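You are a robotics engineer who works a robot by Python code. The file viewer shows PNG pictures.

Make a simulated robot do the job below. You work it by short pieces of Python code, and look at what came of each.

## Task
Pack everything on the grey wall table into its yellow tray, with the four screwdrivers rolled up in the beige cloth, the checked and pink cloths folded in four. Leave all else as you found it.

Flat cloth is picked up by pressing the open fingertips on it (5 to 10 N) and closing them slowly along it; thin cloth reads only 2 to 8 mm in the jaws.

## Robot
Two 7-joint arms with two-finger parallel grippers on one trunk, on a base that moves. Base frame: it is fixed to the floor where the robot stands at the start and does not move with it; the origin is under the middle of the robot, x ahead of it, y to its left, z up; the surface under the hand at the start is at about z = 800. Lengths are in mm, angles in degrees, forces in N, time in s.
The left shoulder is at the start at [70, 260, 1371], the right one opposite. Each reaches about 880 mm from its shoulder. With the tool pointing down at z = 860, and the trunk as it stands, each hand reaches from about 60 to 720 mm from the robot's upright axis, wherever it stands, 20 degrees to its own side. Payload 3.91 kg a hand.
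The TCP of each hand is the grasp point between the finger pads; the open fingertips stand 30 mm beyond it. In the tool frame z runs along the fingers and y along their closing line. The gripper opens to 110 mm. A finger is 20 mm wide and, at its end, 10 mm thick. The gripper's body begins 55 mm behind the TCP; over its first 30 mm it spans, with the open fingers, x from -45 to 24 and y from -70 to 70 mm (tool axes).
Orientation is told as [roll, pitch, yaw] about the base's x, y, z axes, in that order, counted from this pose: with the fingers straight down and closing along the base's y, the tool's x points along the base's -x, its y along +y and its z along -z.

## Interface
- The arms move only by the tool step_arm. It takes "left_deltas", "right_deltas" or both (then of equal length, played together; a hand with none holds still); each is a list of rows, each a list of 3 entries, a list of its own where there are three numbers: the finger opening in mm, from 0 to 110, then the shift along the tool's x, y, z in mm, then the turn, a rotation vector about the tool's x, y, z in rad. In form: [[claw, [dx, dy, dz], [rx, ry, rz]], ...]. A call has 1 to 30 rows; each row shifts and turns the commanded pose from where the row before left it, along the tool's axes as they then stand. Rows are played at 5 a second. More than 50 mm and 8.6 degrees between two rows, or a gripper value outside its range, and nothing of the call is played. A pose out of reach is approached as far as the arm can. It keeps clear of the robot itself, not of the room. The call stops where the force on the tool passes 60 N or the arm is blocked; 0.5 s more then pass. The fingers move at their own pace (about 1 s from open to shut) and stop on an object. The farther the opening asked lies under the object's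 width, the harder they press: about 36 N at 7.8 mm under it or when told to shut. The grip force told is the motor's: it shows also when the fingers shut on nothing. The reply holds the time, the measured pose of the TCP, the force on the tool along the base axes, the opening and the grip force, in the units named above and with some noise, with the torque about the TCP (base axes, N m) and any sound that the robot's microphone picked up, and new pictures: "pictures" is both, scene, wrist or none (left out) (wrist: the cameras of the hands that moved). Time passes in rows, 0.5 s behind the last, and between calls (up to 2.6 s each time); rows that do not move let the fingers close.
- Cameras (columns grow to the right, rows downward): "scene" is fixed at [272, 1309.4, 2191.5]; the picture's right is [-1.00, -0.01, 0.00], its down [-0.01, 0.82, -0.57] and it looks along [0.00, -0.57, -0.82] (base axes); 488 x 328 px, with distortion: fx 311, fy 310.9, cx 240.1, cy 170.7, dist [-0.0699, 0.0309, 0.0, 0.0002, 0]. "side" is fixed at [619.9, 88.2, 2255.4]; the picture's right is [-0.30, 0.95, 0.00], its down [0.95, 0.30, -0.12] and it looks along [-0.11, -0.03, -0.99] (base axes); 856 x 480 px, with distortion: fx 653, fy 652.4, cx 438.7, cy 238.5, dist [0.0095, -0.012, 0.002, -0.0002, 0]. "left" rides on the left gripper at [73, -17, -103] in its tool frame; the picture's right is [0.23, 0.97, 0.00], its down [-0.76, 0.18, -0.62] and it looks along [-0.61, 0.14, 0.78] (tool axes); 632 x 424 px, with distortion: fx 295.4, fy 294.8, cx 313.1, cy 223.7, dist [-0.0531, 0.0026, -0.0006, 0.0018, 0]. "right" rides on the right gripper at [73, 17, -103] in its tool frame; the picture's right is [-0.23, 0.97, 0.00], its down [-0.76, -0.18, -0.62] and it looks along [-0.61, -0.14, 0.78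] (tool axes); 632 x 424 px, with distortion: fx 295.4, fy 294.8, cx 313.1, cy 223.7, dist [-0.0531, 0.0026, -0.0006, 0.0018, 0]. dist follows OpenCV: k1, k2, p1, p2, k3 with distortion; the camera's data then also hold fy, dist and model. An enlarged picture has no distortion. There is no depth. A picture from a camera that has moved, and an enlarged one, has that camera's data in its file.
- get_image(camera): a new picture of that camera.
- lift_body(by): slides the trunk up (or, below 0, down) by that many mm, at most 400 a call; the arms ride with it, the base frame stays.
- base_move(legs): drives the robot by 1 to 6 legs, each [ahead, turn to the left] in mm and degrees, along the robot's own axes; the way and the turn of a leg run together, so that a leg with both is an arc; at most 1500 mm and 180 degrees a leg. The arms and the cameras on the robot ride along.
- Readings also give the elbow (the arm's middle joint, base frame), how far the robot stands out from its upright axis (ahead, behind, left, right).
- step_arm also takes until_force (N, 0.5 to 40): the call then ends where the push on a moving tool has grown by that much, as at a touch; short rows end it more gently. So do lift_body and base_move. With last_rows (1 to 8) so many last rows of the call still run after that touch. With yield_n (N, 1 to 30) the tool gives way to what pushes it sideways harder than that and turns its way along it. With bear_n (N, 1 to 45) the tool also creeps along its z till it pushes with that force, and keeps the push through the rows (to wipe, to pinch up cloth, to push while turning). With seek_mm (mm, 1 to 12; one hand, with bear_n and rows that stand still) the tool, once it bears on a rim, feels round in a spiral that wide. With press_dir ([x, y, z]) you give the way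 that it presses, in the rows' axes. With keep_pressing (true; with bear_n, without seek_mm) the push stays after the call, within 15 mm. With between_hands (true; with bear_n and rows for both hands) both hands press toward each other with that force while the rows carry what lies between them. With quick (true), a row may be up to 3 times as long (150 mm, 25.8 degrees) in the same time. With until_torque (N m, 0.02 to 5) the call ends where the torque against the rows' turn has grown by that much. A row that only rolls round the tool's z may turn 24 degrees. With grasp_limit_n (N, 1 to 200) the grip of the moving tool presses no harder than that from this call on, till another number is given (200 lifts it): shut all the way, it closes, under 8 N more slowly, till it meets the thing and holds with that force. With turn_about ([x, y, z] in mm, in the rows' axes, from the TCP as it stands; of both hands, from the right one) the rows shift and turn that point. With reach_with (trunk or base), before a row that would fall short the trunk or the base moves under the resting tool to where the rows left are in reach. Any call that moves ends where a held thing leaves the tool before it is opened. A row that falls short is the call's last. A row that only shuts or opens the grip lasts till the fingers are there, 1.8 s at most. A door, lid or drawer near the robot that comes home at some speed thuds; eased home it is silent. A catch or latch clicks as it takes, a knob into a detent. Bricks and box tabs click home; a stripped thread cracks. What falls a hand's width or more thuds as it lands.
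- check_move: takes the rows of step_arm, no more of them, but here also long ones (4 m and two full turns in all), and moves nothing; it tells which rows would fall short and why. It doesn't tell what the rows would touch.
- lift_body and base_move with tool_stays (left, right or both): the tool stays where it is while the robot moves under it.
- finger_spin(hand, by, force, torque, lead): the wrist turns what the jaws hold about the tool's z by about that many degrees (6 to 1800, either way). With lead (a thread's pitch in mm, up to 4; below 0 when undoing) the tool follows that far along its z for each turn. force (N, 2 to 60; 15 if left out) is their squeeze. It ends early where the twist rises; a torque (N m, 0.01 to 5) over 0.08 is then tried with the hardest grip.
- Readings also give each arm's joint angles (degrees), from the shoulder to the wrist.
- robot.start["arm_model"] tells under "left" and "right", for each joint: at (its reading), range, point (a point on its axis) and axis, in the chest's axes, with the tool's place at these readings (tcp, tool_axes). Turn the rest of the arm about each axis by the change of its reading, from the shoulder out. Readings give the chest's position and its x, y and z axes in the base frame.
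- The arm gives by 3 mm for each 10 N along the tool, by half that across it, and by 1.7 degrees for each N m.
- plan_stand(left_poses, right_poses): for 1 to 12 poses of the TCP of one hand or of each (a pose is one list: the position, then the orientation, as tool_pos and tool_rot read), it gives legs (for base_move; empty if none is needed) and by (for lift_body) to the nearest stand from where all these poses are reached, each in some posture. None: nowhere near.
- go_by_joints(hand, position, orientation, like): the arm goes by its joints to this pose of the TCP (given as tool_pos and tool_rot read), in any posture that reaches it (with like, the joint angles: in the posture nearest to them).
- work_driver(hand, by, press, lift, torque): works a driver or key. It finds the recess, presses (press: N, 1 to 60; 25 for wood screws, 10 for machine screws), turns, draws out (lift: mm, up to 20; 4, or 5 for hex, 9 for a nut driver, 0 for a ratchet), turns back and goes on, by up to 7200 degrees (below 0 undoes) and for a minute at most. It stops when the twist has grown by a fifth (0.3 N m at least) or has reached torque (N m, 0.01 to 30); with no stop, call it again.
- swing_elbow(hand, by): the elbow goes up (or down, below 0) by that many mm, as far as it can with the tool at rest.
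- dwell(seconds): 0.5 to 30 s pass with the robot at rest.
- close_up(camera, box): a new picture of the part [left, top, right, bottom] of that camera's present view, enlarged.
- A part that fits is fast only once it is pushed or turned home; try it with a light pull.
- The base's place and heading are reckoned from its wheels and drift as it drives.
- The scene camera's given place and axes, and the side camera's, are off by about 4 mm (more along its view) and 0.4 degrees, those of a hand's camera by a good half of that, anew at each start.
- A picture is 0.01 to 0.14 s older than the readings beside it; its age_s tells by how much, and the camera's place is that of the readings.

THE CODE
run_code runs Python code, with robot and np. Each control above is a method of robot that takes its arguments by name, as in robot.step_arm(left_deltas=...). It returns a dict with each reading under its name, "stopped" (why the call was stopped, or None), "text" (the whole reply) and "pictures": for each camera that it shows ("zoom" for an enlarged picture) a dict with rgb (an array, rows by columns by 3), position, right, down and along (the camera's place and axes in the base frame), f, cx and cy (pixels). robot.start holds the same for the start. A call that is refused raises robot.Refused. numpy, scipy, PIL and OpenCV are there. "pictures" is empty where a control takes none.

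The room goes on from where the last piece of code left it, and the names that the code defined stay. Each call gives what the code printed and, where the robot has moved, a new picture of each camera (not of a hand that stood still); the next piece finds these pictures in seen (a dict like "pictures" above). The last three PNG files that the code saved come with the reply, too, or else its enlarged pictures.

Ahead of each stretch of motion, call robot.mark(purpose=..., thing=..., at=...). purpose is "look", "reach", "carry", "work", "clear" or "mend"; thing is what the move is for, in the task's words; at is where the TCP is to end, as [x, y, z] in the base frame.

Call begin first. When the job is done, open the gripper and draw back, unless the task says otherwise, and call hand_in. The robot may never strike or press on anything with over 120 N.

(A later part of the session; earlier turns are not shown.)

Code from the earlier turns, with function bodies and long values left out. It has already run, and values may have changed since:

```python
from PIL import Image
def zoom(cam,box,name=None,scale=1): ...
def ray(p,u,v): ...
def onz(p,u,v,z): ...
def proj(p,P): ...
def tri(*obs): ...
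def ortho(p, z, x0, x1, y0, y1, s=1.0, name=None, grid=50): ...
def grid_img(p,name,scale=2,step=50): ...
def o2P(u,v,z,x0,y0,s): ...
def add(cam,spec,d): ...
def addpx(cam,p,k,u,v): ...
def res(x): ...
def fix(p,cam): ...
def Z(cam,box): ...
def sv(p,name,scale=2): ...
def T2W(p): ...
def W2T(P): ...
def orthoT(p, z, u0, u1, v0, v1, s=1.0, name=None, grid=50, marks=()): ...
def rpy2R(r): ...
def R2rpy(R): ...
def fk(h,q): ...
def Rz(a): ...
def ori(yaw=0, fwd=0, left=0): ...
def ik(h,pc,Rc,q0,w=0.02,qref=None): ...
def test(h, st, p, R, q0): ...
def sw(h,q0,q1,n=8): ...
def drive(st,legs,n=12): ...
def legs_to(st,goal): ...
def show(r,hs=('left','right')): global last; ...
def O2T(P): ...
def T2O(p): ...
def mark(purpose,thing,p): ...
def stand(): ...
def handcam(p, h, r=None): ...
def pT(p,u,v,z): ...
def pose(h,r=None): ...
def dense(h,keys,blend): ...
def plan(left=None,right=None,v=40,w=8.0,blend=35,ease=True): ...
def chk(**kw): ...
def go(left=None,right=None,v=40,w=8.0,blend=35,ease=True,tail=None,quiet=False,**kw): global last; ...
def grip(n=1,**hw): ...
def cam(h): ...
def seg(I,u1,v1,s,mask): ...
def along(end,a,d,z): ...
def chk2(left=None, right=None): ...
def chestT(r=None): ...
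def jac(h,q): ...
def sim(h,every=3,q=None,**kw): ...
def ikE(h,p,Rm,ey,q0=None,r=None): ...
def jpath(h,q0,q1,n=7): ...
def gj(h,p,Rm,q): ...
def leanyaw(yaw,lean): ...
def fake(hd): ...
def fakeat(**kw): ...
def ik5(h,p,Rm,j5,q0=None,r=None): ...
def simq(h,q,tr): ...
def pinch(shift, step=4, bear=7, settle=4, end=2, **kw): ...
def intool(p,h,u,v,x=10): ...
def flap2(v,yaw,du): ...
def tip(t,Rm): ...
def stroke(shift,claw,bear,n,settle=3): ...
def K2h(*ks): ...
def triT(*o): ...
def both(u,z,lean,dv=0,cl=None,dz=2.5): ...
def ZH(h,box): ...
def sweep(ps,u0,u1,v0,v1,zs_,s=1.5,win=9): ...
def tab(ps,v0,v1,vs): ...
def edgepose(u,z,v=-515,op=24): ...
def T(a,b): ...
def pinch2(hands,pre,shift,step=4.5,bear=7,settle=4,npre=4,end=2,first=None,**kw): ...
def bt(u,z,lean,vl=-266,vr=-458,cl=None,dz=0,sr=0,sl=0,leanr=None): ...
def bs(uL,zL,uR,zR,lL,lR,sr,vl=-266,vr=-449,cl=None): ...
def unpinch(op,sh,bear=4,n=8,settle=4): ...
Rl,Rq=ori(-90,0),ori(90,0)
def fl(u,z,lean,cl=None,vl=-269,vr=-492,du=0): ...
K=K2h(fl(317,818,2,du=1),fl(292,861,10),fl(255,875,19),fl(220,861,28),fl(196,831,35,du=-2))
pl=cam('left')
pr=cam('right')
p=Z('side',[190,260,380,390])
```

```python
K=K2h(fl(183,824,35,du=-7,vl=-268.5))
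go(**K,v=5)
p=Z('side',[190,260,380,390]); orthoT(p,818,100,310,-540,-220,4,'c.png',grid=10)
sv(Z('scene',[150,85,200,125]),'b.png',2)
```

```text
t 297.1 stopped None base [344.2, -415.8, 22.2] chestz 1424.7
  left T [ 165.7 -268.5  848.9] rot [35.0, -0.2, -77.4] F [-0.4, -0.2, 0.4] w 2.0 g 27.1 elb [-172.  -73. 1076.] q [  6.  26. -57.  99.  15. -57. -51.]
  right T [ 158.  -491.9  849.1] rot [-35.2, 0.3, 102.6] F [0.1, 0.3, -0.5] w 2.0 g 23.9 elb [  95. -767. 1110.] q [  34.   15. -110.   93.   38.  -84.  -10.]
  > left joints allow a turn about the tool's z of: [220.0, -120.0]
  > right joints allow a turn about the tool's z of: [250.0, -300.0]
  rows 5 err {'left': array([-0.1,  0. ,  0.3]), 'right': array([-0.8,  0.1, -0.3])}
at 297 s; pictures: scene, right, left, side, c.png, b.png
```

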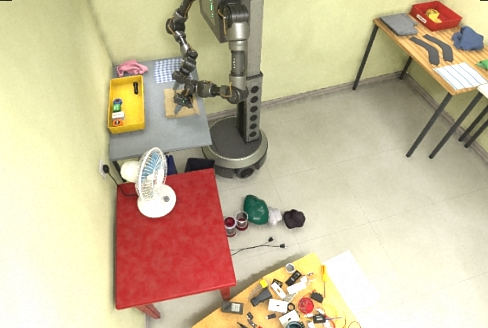

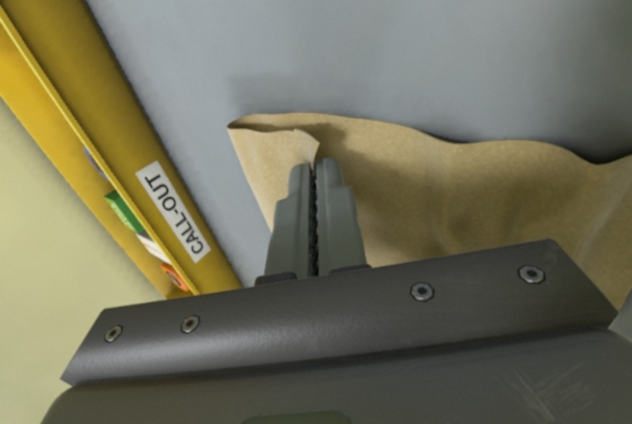

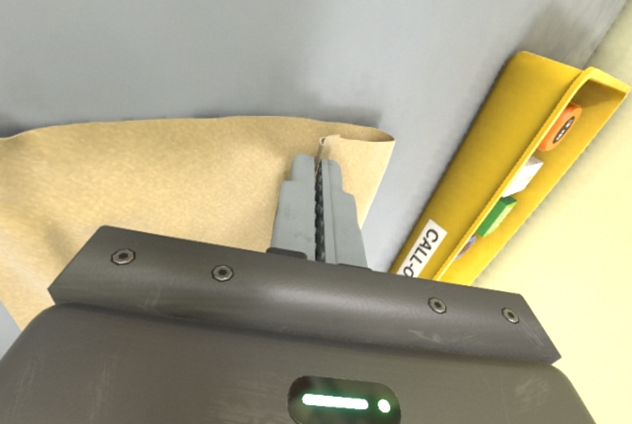

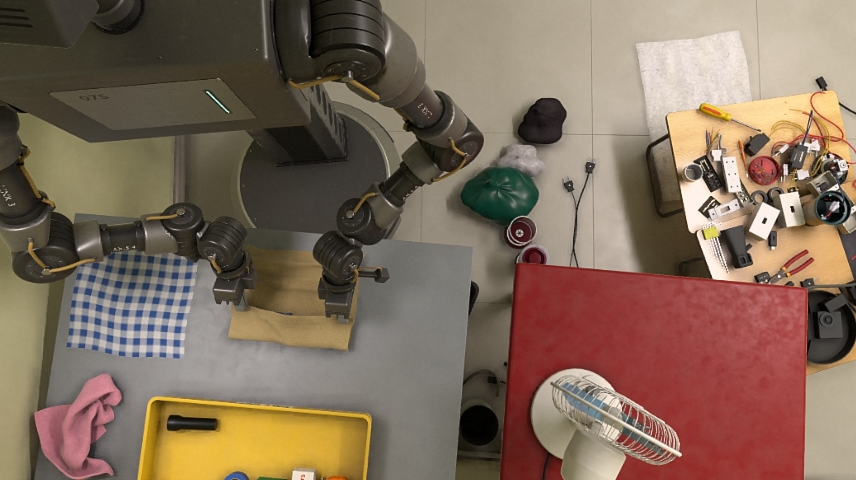

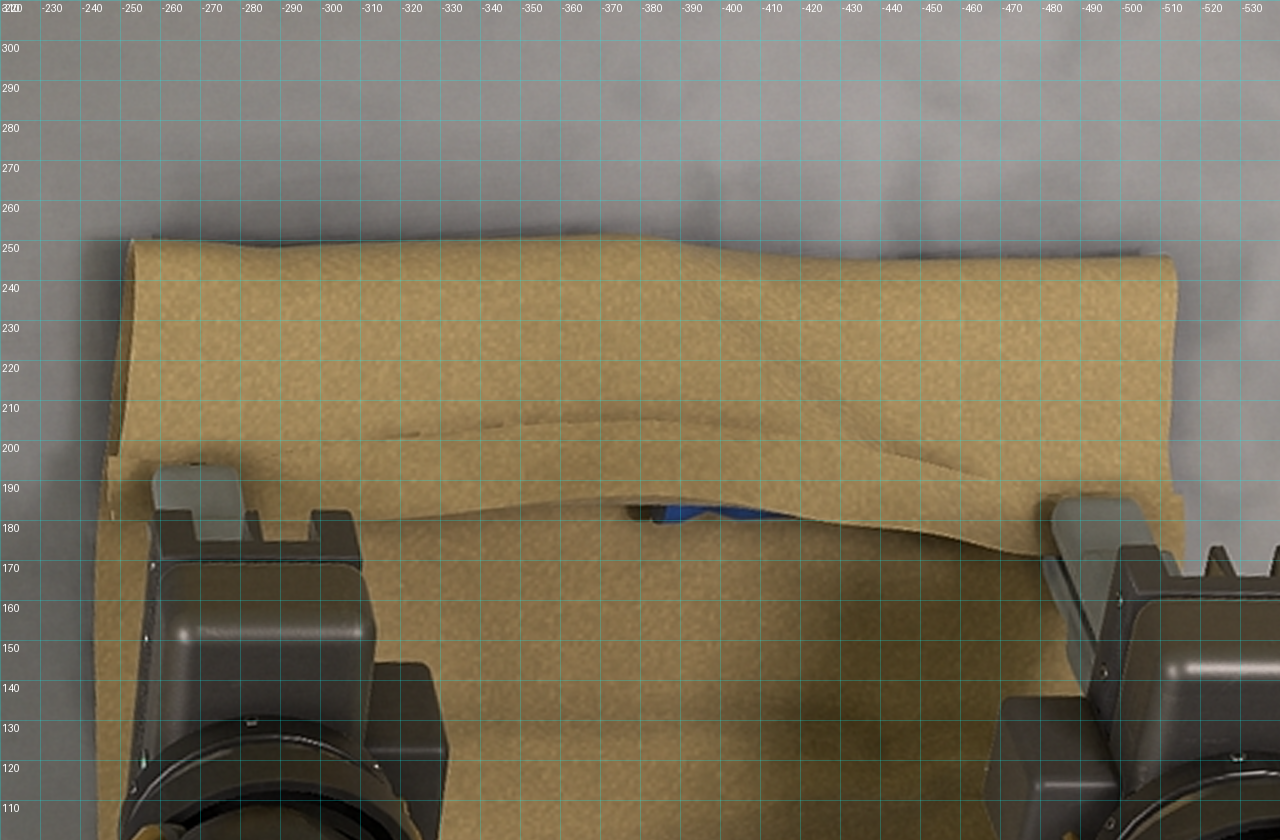

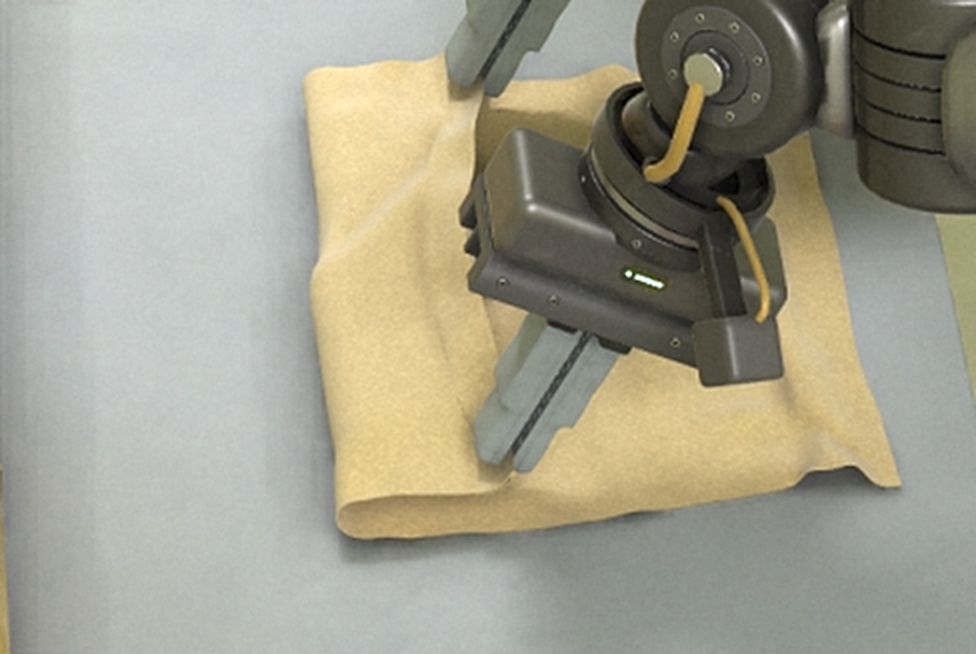

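```python
grip(left=14,right=14)
mark('reach','beige cloth',[52,-266,832])
pL,RL=pose('left');pR,RR=pose('right')
L=[(pL-28*RL[:,2]+[0,0,4],RL,20),(np.array([70,-266,876.]),ori(-90,10),30),(np.array([52,-266,852.]),ori(-90,0),30)]
Rr=[(pR-28*RR[:,2]+[0,0,4],RR,20),(np.array([74,-478,876.]),ori(90,10),30),(np.array([58,-477,852.]),ori(90,0),30)]
sim('left',left=L,right=Rr,v=25);sim('right',left=L,right=Rr,v=25);chk(left=L,right=Rr,v=25)
p=Z('side',[190,260,380,390]); orthoT(p,818,100,310,-540,-220,4,'c.png',grid=10)
```

```text
t 297.7 stopped None base [344.2, -415.8, 22.2] chestz 1424.7
  left T [ 165.9 -268.7  848.8] rot [35.0, -0.2, -77.4] F [-0.6, -0.1, 0.3] w 13.9 g 0.0 elb [-172.  -73. 1076.] q [  6.  26. -57.  99.  15. -57. -51.]
  right T [ 158.2 -491.8  848.8] rot [-35.1, 0.0, 102.5] F [0.3, -0.3, -0.5] w 13.9 g 0.1 elb [  95. -768. 1109.] q [  34.   15. -110.   93.   38.  -84.  -10.]
  > left joints allow a turn about the tool's z of: [220.0, -120.0]
  > right joints allow a turn about the tool's z of: [250.0, -300.0]
0 [ 166. -269.  849.] [  6.  26. -57.  99.  15. -57. -51.] elb chest [ 125.  400. -349.] T [-172.  -74. 1076.]
3 [ 121. -268.  876.] [  0.  26. -47. 110.  -1. -71. -46.] elb chest [  93.  405. -350.] T [-205.  -74. 1074.]
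6 [  58. -266.  860.] [-12.  -1.  -7. 108. -37. -93. -56.] elb chest [  20.  252. -376.] T [-251. -238. 1048.]
7 [  52. -266.  852.] [-12.  -2.  -5. 106. -37. -95. -58.] elb chest [  23.  243. -376.] T [-246. -246. 1048.]
0 [ 158. -492.  849.] [  34.   15. -110.   93.   38.  -84.  -10.] elb chest [ 269. -329. -316.] T [  94. -768. 1109.]
3 [ 117. -487.  876.] [  28.   16. -101.  103.   38.  -91.  -18.] elb chest [ 241. -336. -330.] T [  68. -779. 1095.]
6 [  64. -477.  860.] [  3.   8. -63. 101.  32. -95. -49.] elb chest [ 104. -284. -377.] T [ -77. -751. 1047.]
7 [  58. -477.  852.] [  0.   5. -57.  99.  31. -96. -54.] elb chest [  88. -268. -379.] T [ -95. -738. 1046.]
rows 7
every row is in reach
at 298 s; pictures: scene, right, left, side, c.png
```

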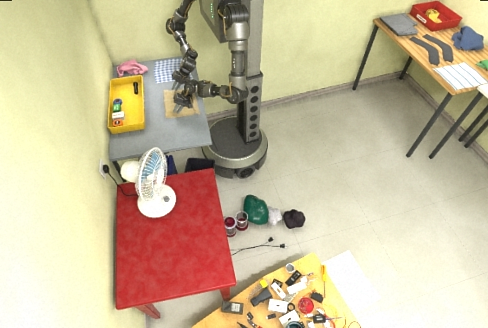

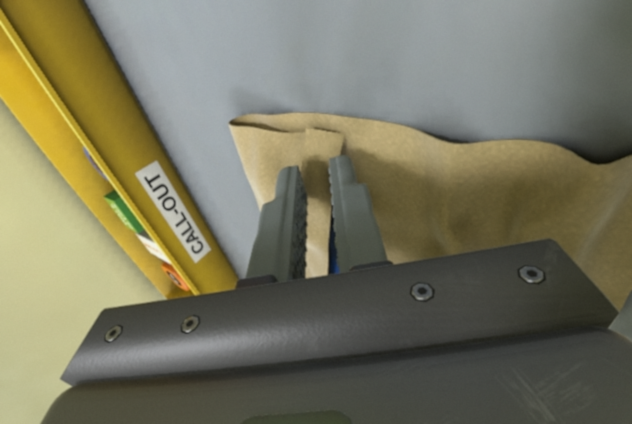

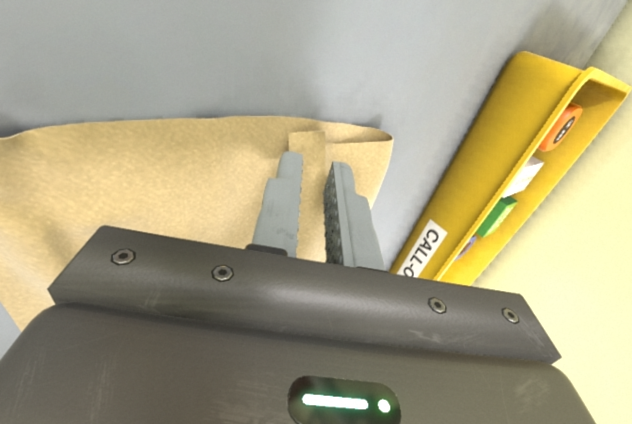

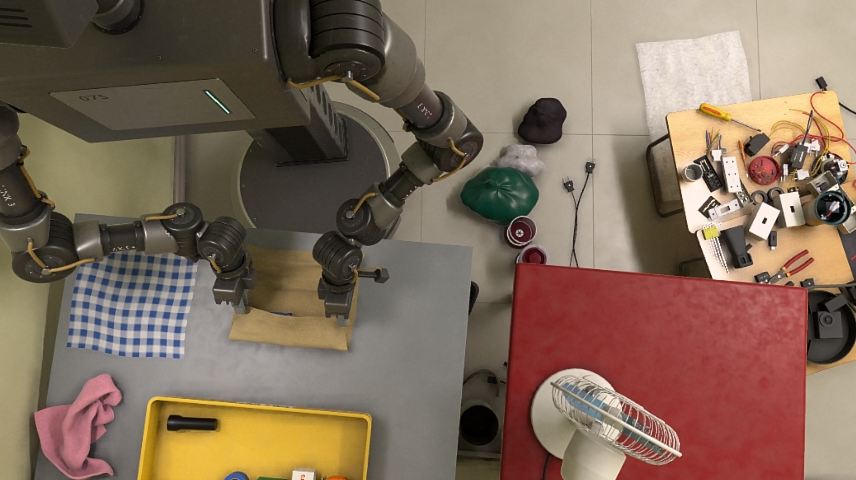

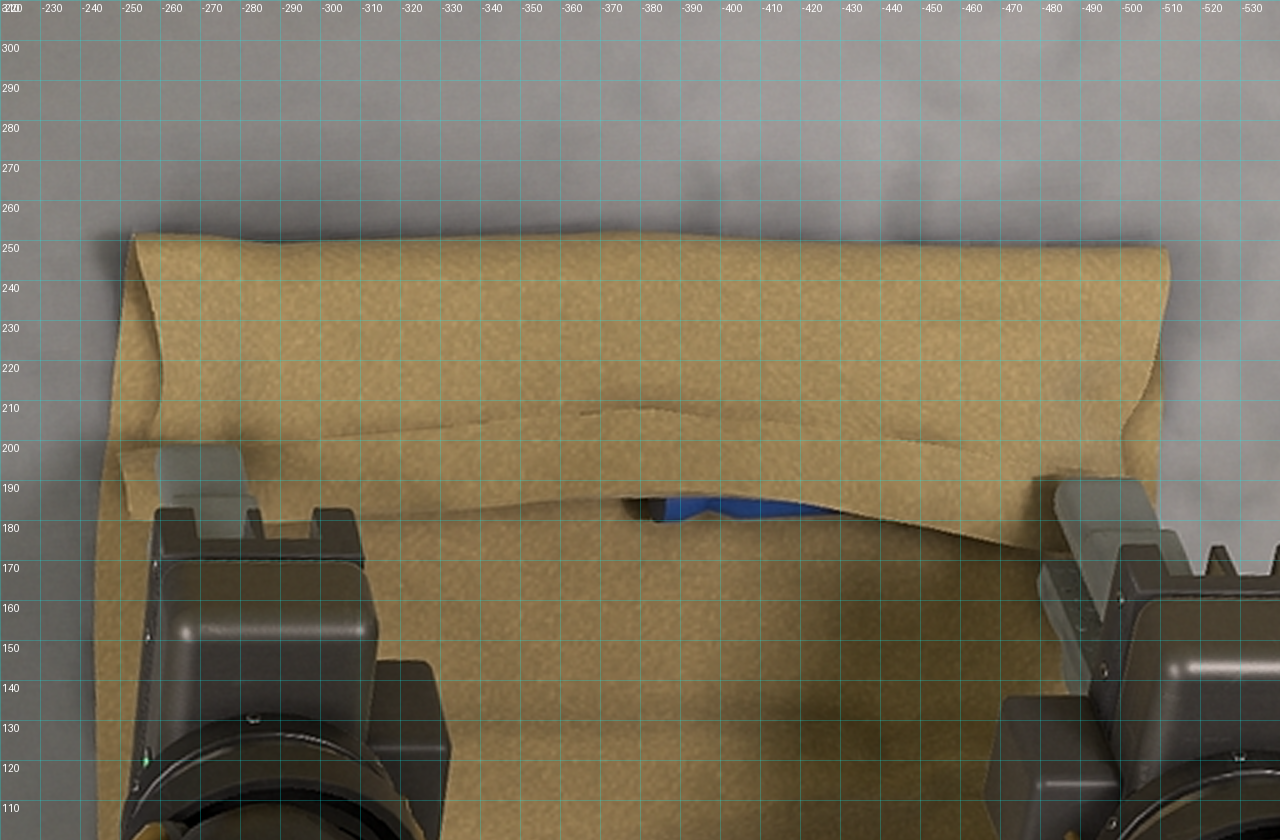

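```python
go(left=L,right=Rr,v=[14,28,14],w=6,blend=12)
pl=ZH('left',[150,40,480,260]);pr=ZH('right',[150,40,480,260])
a=orthoT(pl,803,0,120,-330,-220,5,None,grid=10);b=orthoT(pr,803,0,120,-530,-420,5,None,grid=10)
I=Image.new('RGB',(a.width+b.width,a.height));I.paste(a,(0,0));I.paste(b,(a.width,0));I.save('a.png')
p=Z('side',[190,260,380,390]); orthoT(p,818,100,310,-540,-220,4,'c.png',grid=10)
sv(Z('scene',[150,85,200,125]),'b.png',2)
```

```text
t 300.2 stopped None base [344.2, -415.8, 22.2] chestz 1424.2
  left T [  51.9 -266.5  851.4] rot [0.1, 0.0, -77.0] F [0.5, 0.3, 0.2] w 29.9 g 0.2 elb [-252. -235. 1048.] q [-12.  -0.  -9. 106. -26. -95. -64.]
  right T [  57.2 -478.   851.7] rot [0.0, 0.0, 103.0] F [0.2, 0.0, -0.6] w 29.9 g 0.1 elb [ -96. -739. 1045.] q [  0.   5. -57.  99.  31. -96. -54.]
  > left joints allow a turn about the tool's z of: [120.0, -300.0]
  > right joints allow a turn about the tool's z of: [260.0, -180.0]
  rows 10 err {'left': array([-0.1, -0.5, -0.6]), 'right': array([-0.8, -1. , -0.3])}
at 300 s; pictures: scene, right, left, side, a.png, c.png, b.png
```

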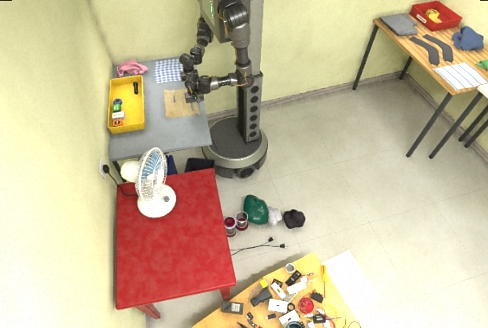

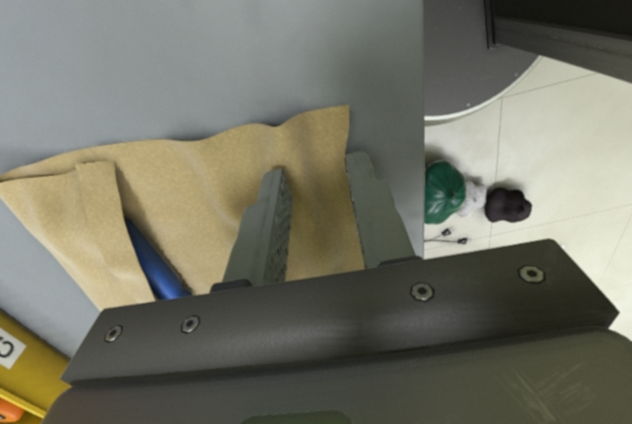

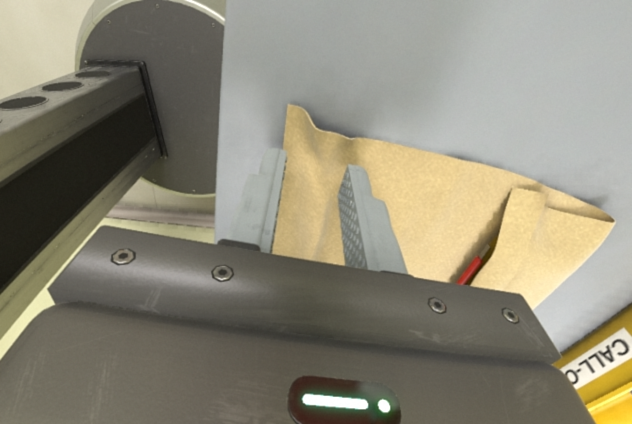

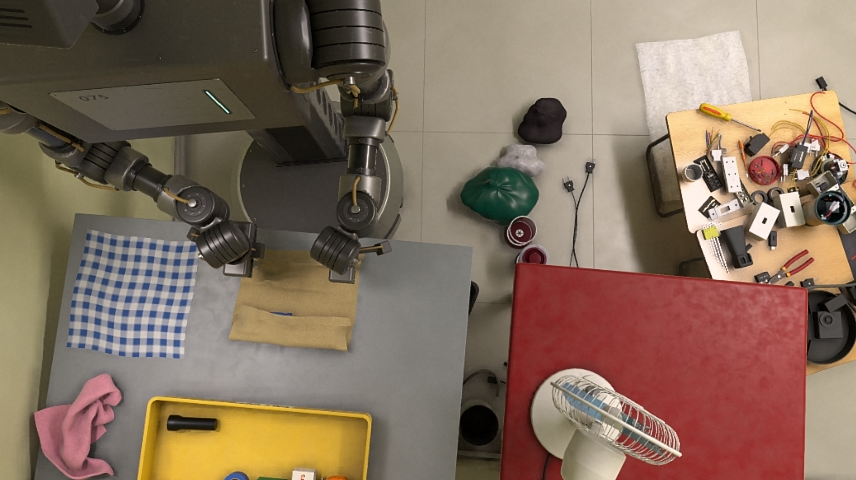

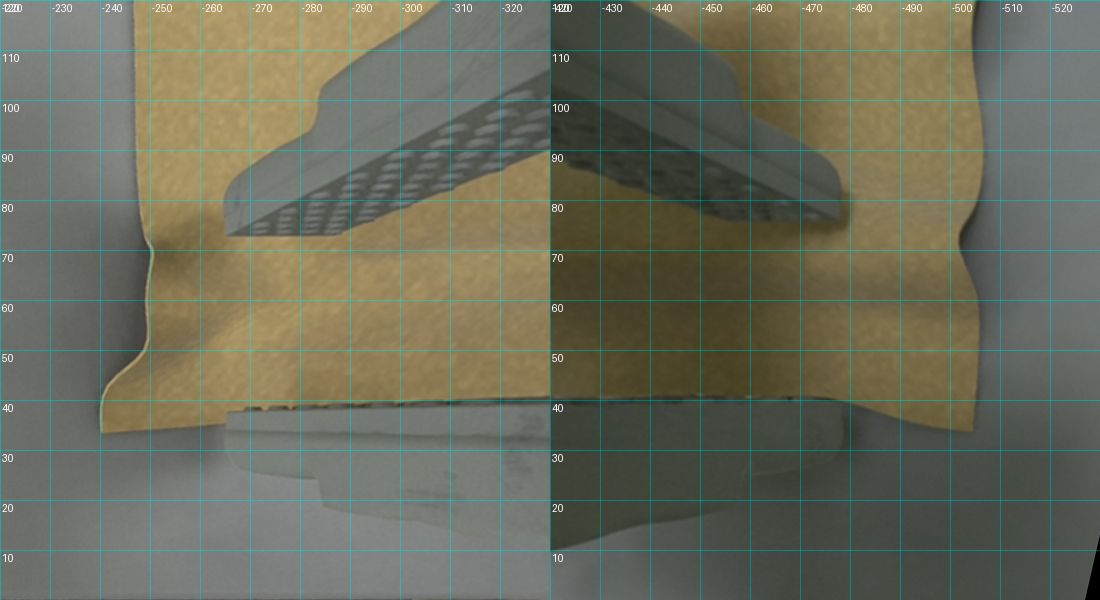

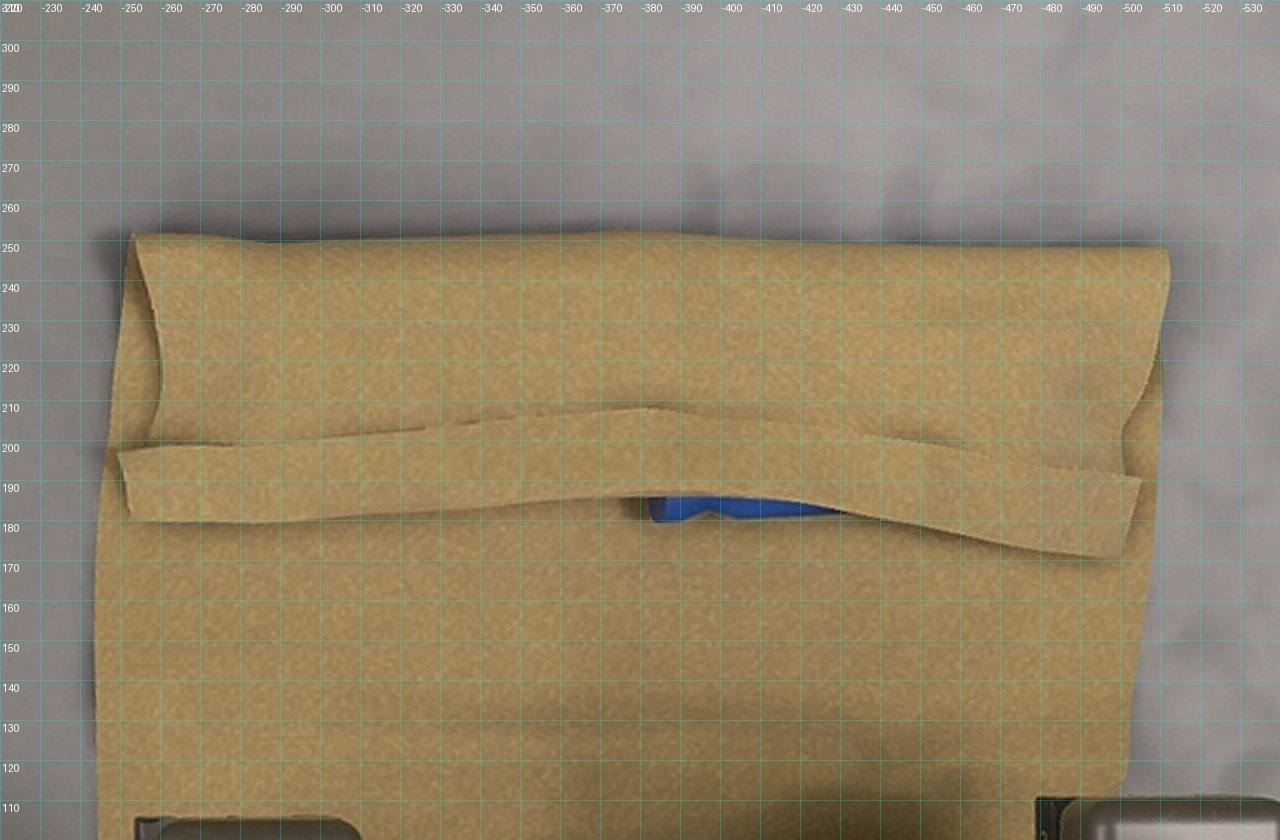

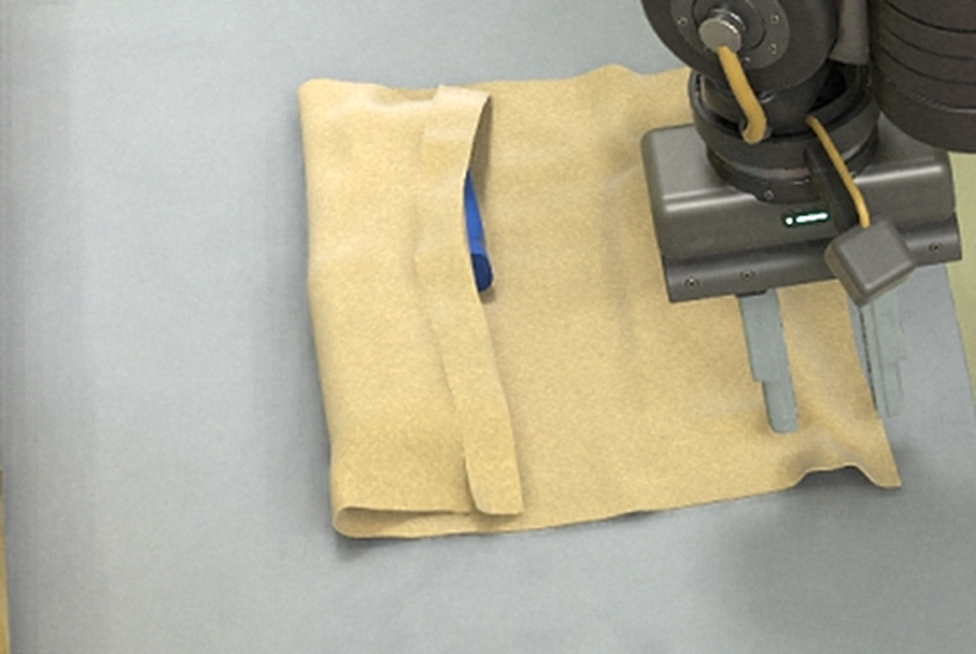

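```python
Rl,Rq=ori(-90),ori(90)
go(left=[(np.array([54.5,-263,844.]),Rl,28),(np.array([54.5,-263,833.5]),Rl,28)],right=[(np.array([58,-485,844.]),Rq,28),(np.array([58,-485,834.]),Rq,28)],v=9,quiet=True,blend=4)
pinch({'left':(12,0,0),'right':(12,0,0)},step=4,bear=7,settle=4,end=3)
pl=ZH('left',[200,60,440,240]);pr=ZH('right',[190,60,430,240])
sv(pl,'a.png',1.2);sv(pr,'b.png',1.2)
```

```text
rows 4 err {'left': array([-0.2,  0.3,  0.2]), 'right': array([0.5, 0.8, 0.8])}
t 304.5 stopped None base [344.2, -415.8, 22.2] chestz 1424.3
  left T [  65.9 -263.2  831.4] rot [0.2, 0.0, -77.3] F [0.1, -1.2, 5.4] w 6.1 g 16.6 elb [-235. -224. 1046.] q [-10.   1. -11. 101. -26. -91. -63.]
  right T [  69.6 -484.1  831.7] rot [0.0, -0.3, 102.7] F [-2.1, 0.8, 8.1] w 2.0 g 13.3 elb [-108. -729. 1045.] q [ -2.   3. -51.  95.  29. -91. -58.]
  > left joints allow a turn about the tool's z of: [150.0, -310.0]
  > right joints allow a turn about the tool's z of: [270.0, -200.0]
at 304 s; pictures: scene, right, left, side, a.png, b.png
```

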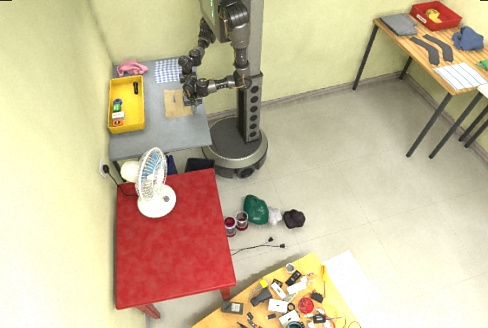

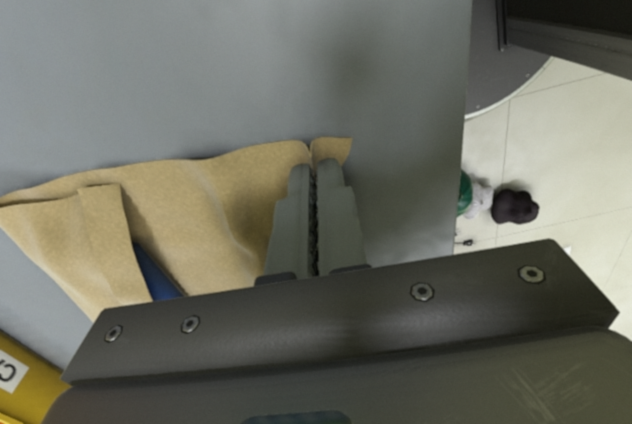

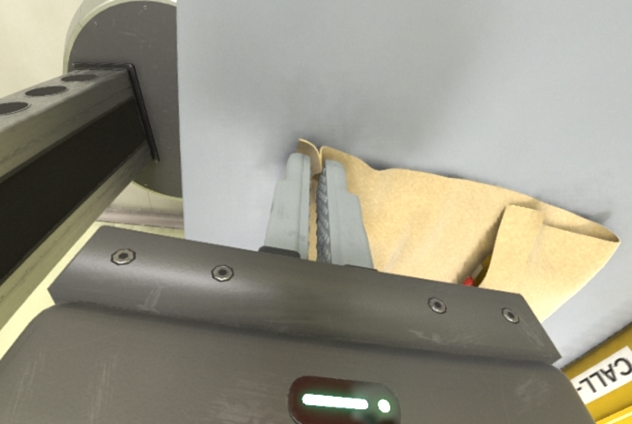

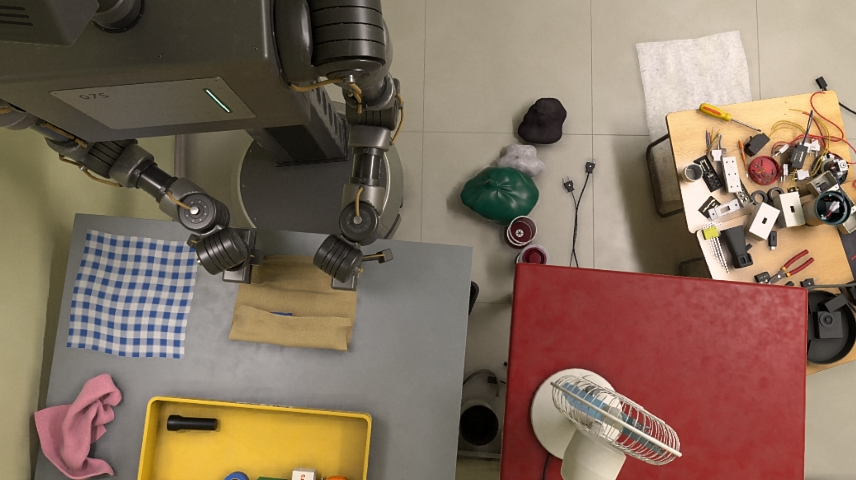

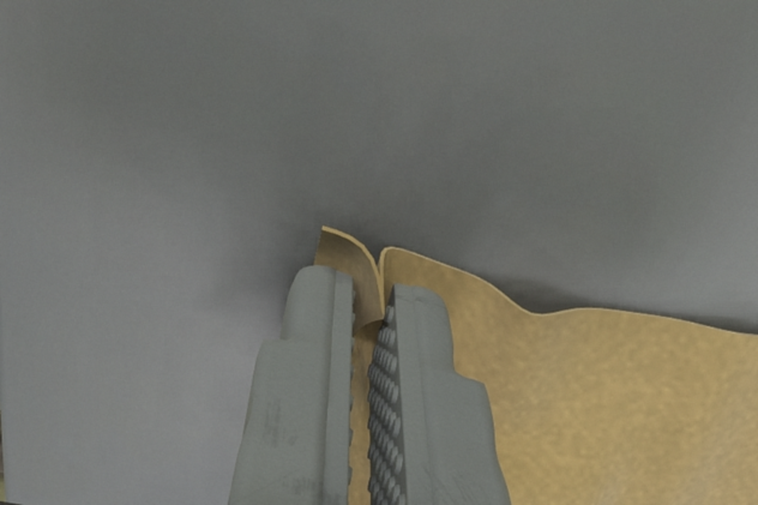

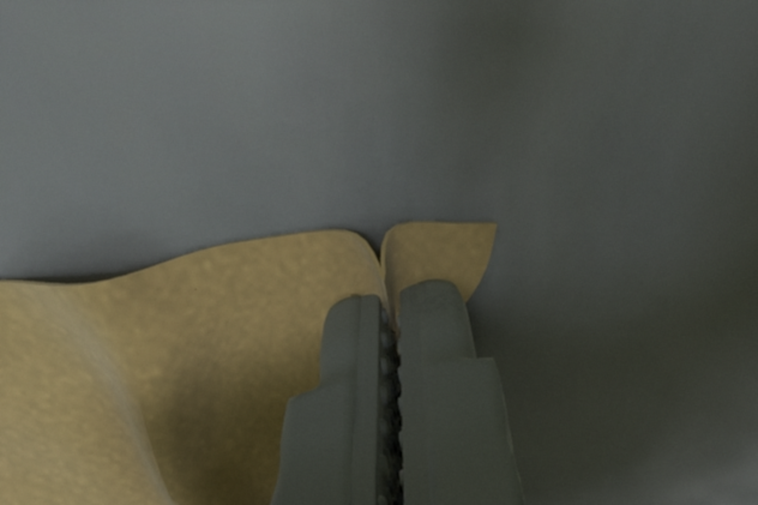

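```python
mark('work','beige cloth',[270,-269,838])
grip(left=0,right=0)
K=K2h(fl(70,820,1,vl=-263.5,vr=-485,du=3),fl(100,880,6,vl=-265,vr=-487,du=2))
go(**K,v=[10,22],blend=10)
pl=ZH('left',[200,60,440,240]);pr=ZH('right',[190,60,430,240])
sv(pl,'a.png',1.2);sv(pr,'b.png',1.2)
```

```text
t 304.7 stopped None base [344.2, -415.8, 22.2] chestz 1424.2
  left T [  65.8 -263.2  831.3] rot [0.2, -0.1, -77.3] F [-0.2, -0.8, 6.0] w 6.1 g 16.1 elb [-235. -224. 1046.] q [-10.   1. -11. 101. -26. -91. -63.]
  right T [  69.8 -484.1  831.7] rot [0.1, -0.2, 102.7] F [-1.3, 0.0, 4.8] w 2.0 g 13.6 elb [-108. -729. 1045.] q [ -2.   3. -51.  95.  29. -92. -58.]
  > left joints allow a turn about the tool's z of: [150.0, -310.0]
  > right joints allow a turn about the tool's z of: [270.0, -200.0]
t 306.4 stopped None base [344.2, -415.8, 22.2] chestz 1424.2
  left T [  97.7 -265.   907.7] rot [5.5, 0.1, -77.4] F [0.4, -0.9, 0.1] w 2.0 g 36.1 elb [-221. -256. 1047.] q [  -8.   -4.   -6.  113.  -27. -100.  -68.]
  right T [  99.4 -487.5  908.5] rot [-6.0, 0.2, 102.7] F [-0.3, 1.2, -0.6] w 2.0 g 13.2 elb [ -41. -763. 1053.] q [   8.   10.  -62.  108.   28. -103.  -46.]
  > left joints allow a turn about the tool's z of: [60.0, -280.0]
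  > right joints allow a turn about the tool's z of: [0.0, -160.0]
  rows 6 err {'left': array([ 0.8, -0. , -2.1]), 'right': array([ 0.6, -0.5, -2.1])}
at 306 s; pictures: scene, right, left, side, a.png, b.png
```

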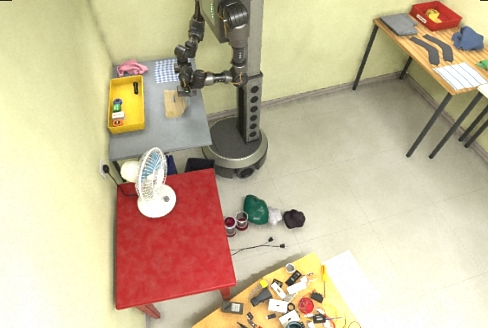

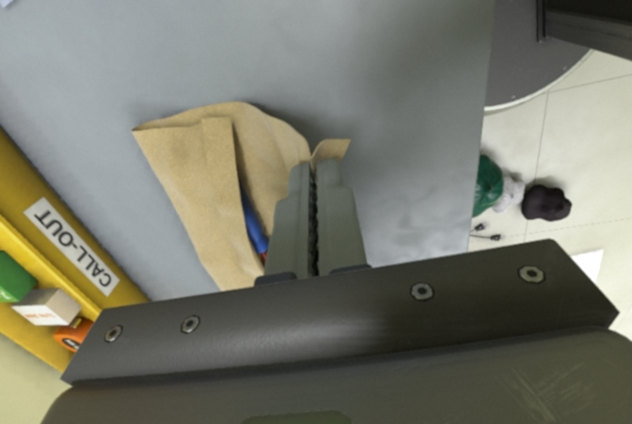

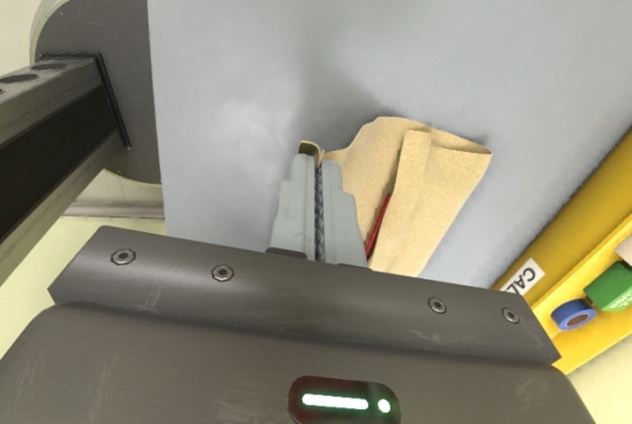

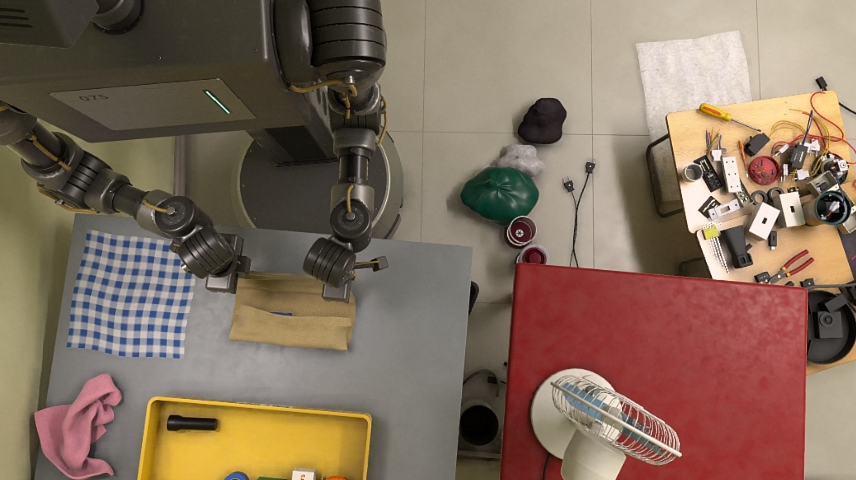

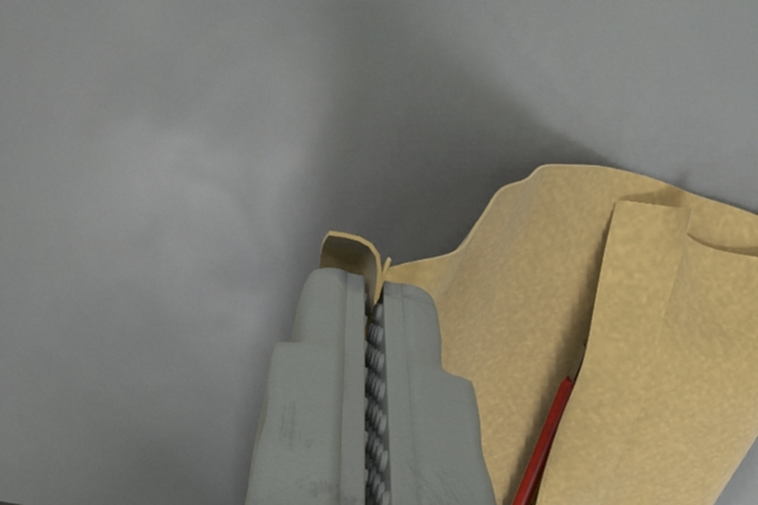

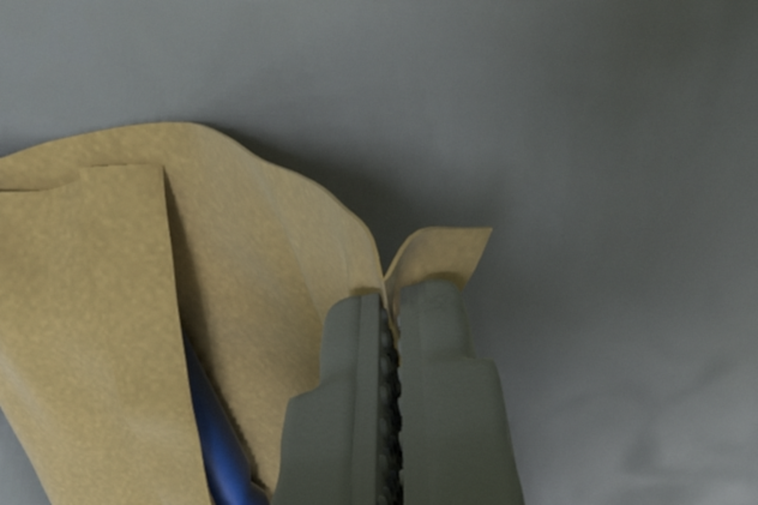

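```python
def fl(u,z,lean,cl=None,vl=-269,vr=-491,du=0,sr=0):
    Rl,Rq=ori(-90,lean),ori(90,lean,sr)
    return dict(left=(tip([u,vl,z],Rl)[0],Rl,cl),right=(tip([u+du,vr,z+0.8],Rq)[0],Rq,cl))
K=K2h(fl(145,915,12,vl=-267,vr=-488.5,sr=6),fl(190,921,12,sr=7),fl(238,898,7,vl=-270,vr=-492,sr=5),fl(269,853,0,vl=-271,vr=-492.5,sr=1),fl(277,824,-5,vl=-271,vr=-492.5))
sim('left',**K,v=18);sim('right',**K,v=18);chk(**K,v=18)
```

```text
0 [  98. -265.  908.] [  -8.   -4.   -7.  113.  -27. -100.  -68.] elb chest [  47.  229. -378.] T [-221. -255. 1047.]
3 [ 131. -267.  936.] [  -5.   -5.   -7.  114.  -27. -100.  -68.] elb chest [  68.  225. -378.] T [-199. -256. 1046.]
6 [ 180. -269.  947.] [   2.   -6.   -7.  109.  -26. -100.  -67.] elb chest [ 114.  220. -375.] T [-153. -253. 1049.]
9 [ 227. -270.  929.] [ 11.  -6.  -8.  95. -25. -99. -66.] elb chest [ 170.  218. -364.] T [ -97. -246. 1061.]
12 [ 262. -271.  892.] [ 19.  -6.  -9.  76. -24. -95. -66.] elb chest [ 222.  219. -345.] T [ -46. -236. 1079.]
15 [ 280. -271.  854.] [ 27.  -6. -11.  57. -21. -90. -66.] elb chest [ 266.  217. -322.] T [  -2. -230. 1102.]
0 [  99. -487.  908.] [   8.   10.  -62.  108.   29. -103.  -46.] elb chest [ 137. -301. -371.] T [ -41. -762. 1053.]
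3 [ 131. -491.  936.] [   8.   12.  -58.  113.   29. -100.  -49.] elb chest [ 141. -312. -369.] T [ -35. -772. 1055.]
6 [ 180. -494.  948.] [  8.   8. -48. 110.  30. -99. -61.] elb chest [ 143. -288. -371.] T [ -38. -749. 1053.]
9 [ 227. -494.  930.] [ 10.   0. -36.  99.  30. -99. -73.] elb chest [ 161. -243. -368.] T [ -27. -702. 1056.]
12 [ 262. -493.  892.] [ 15.  -6. -29.  82.  27. -97. -78.] elb chest [ 195. -208. -355.] T [   0. -661. 1070.]
15 [ 280. -492.  855.] [ 20. -10. -21.  65.  24. -92. -81.] elb chest [ 226. -182. -337.] T [  26. -630. 1087.]
rows 15
every row is in reach
at 306 s; pictures: scene, side
```

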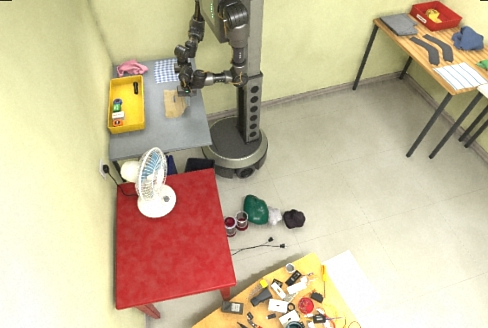

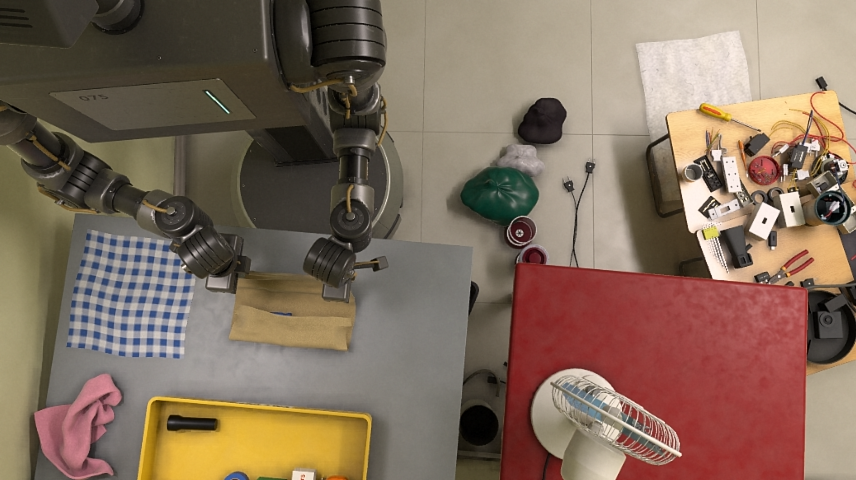

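```python
go(**K,v=18,blend=15)
sv(ZH('left',[120,60,460,270]),'a.png',1.3);sv(ZH('right',[170,60,510,270]),'b.png',1.3)
sv(Z('scene',[150,85,200,125]),'c.png',2)
```

```text
t 310.8 stopped None base [344.2, -415.8, 22.2] chestz 1424.7
  left T [ 279.2 -271.7  854.8] rot [-4.7, -0.2, -77.4] F [0.3, 0.2, 0.3] w 2.0 g 36.1 elb [  -4. -230. 1102.] q [ 26.  -6. -11.  58. -22. -90. -66.]
  right T [ 279.2 -492.6  854.8] rot [5.0, 0.0, 102.5] F [0.1, 0.4, -0.8] w 2.0 g 12.7 elb [  26. -643. 1084.] q [ 20.  -9. -16.  67.  -6. -93. -56.]
  > left joints allow a turn about the tool's z of: [230.0, -120.0]
  > right joints allow a turn about the tool's z of: [10.0, -260.0]
  rows 15 err {'left': array([-0.4, -0.7,  0.9]), 'right': array([-0.4, -0.1,  0.1])}
at 311 s; pictures: scene, right, left, side, a.png, b.png, c.png
```

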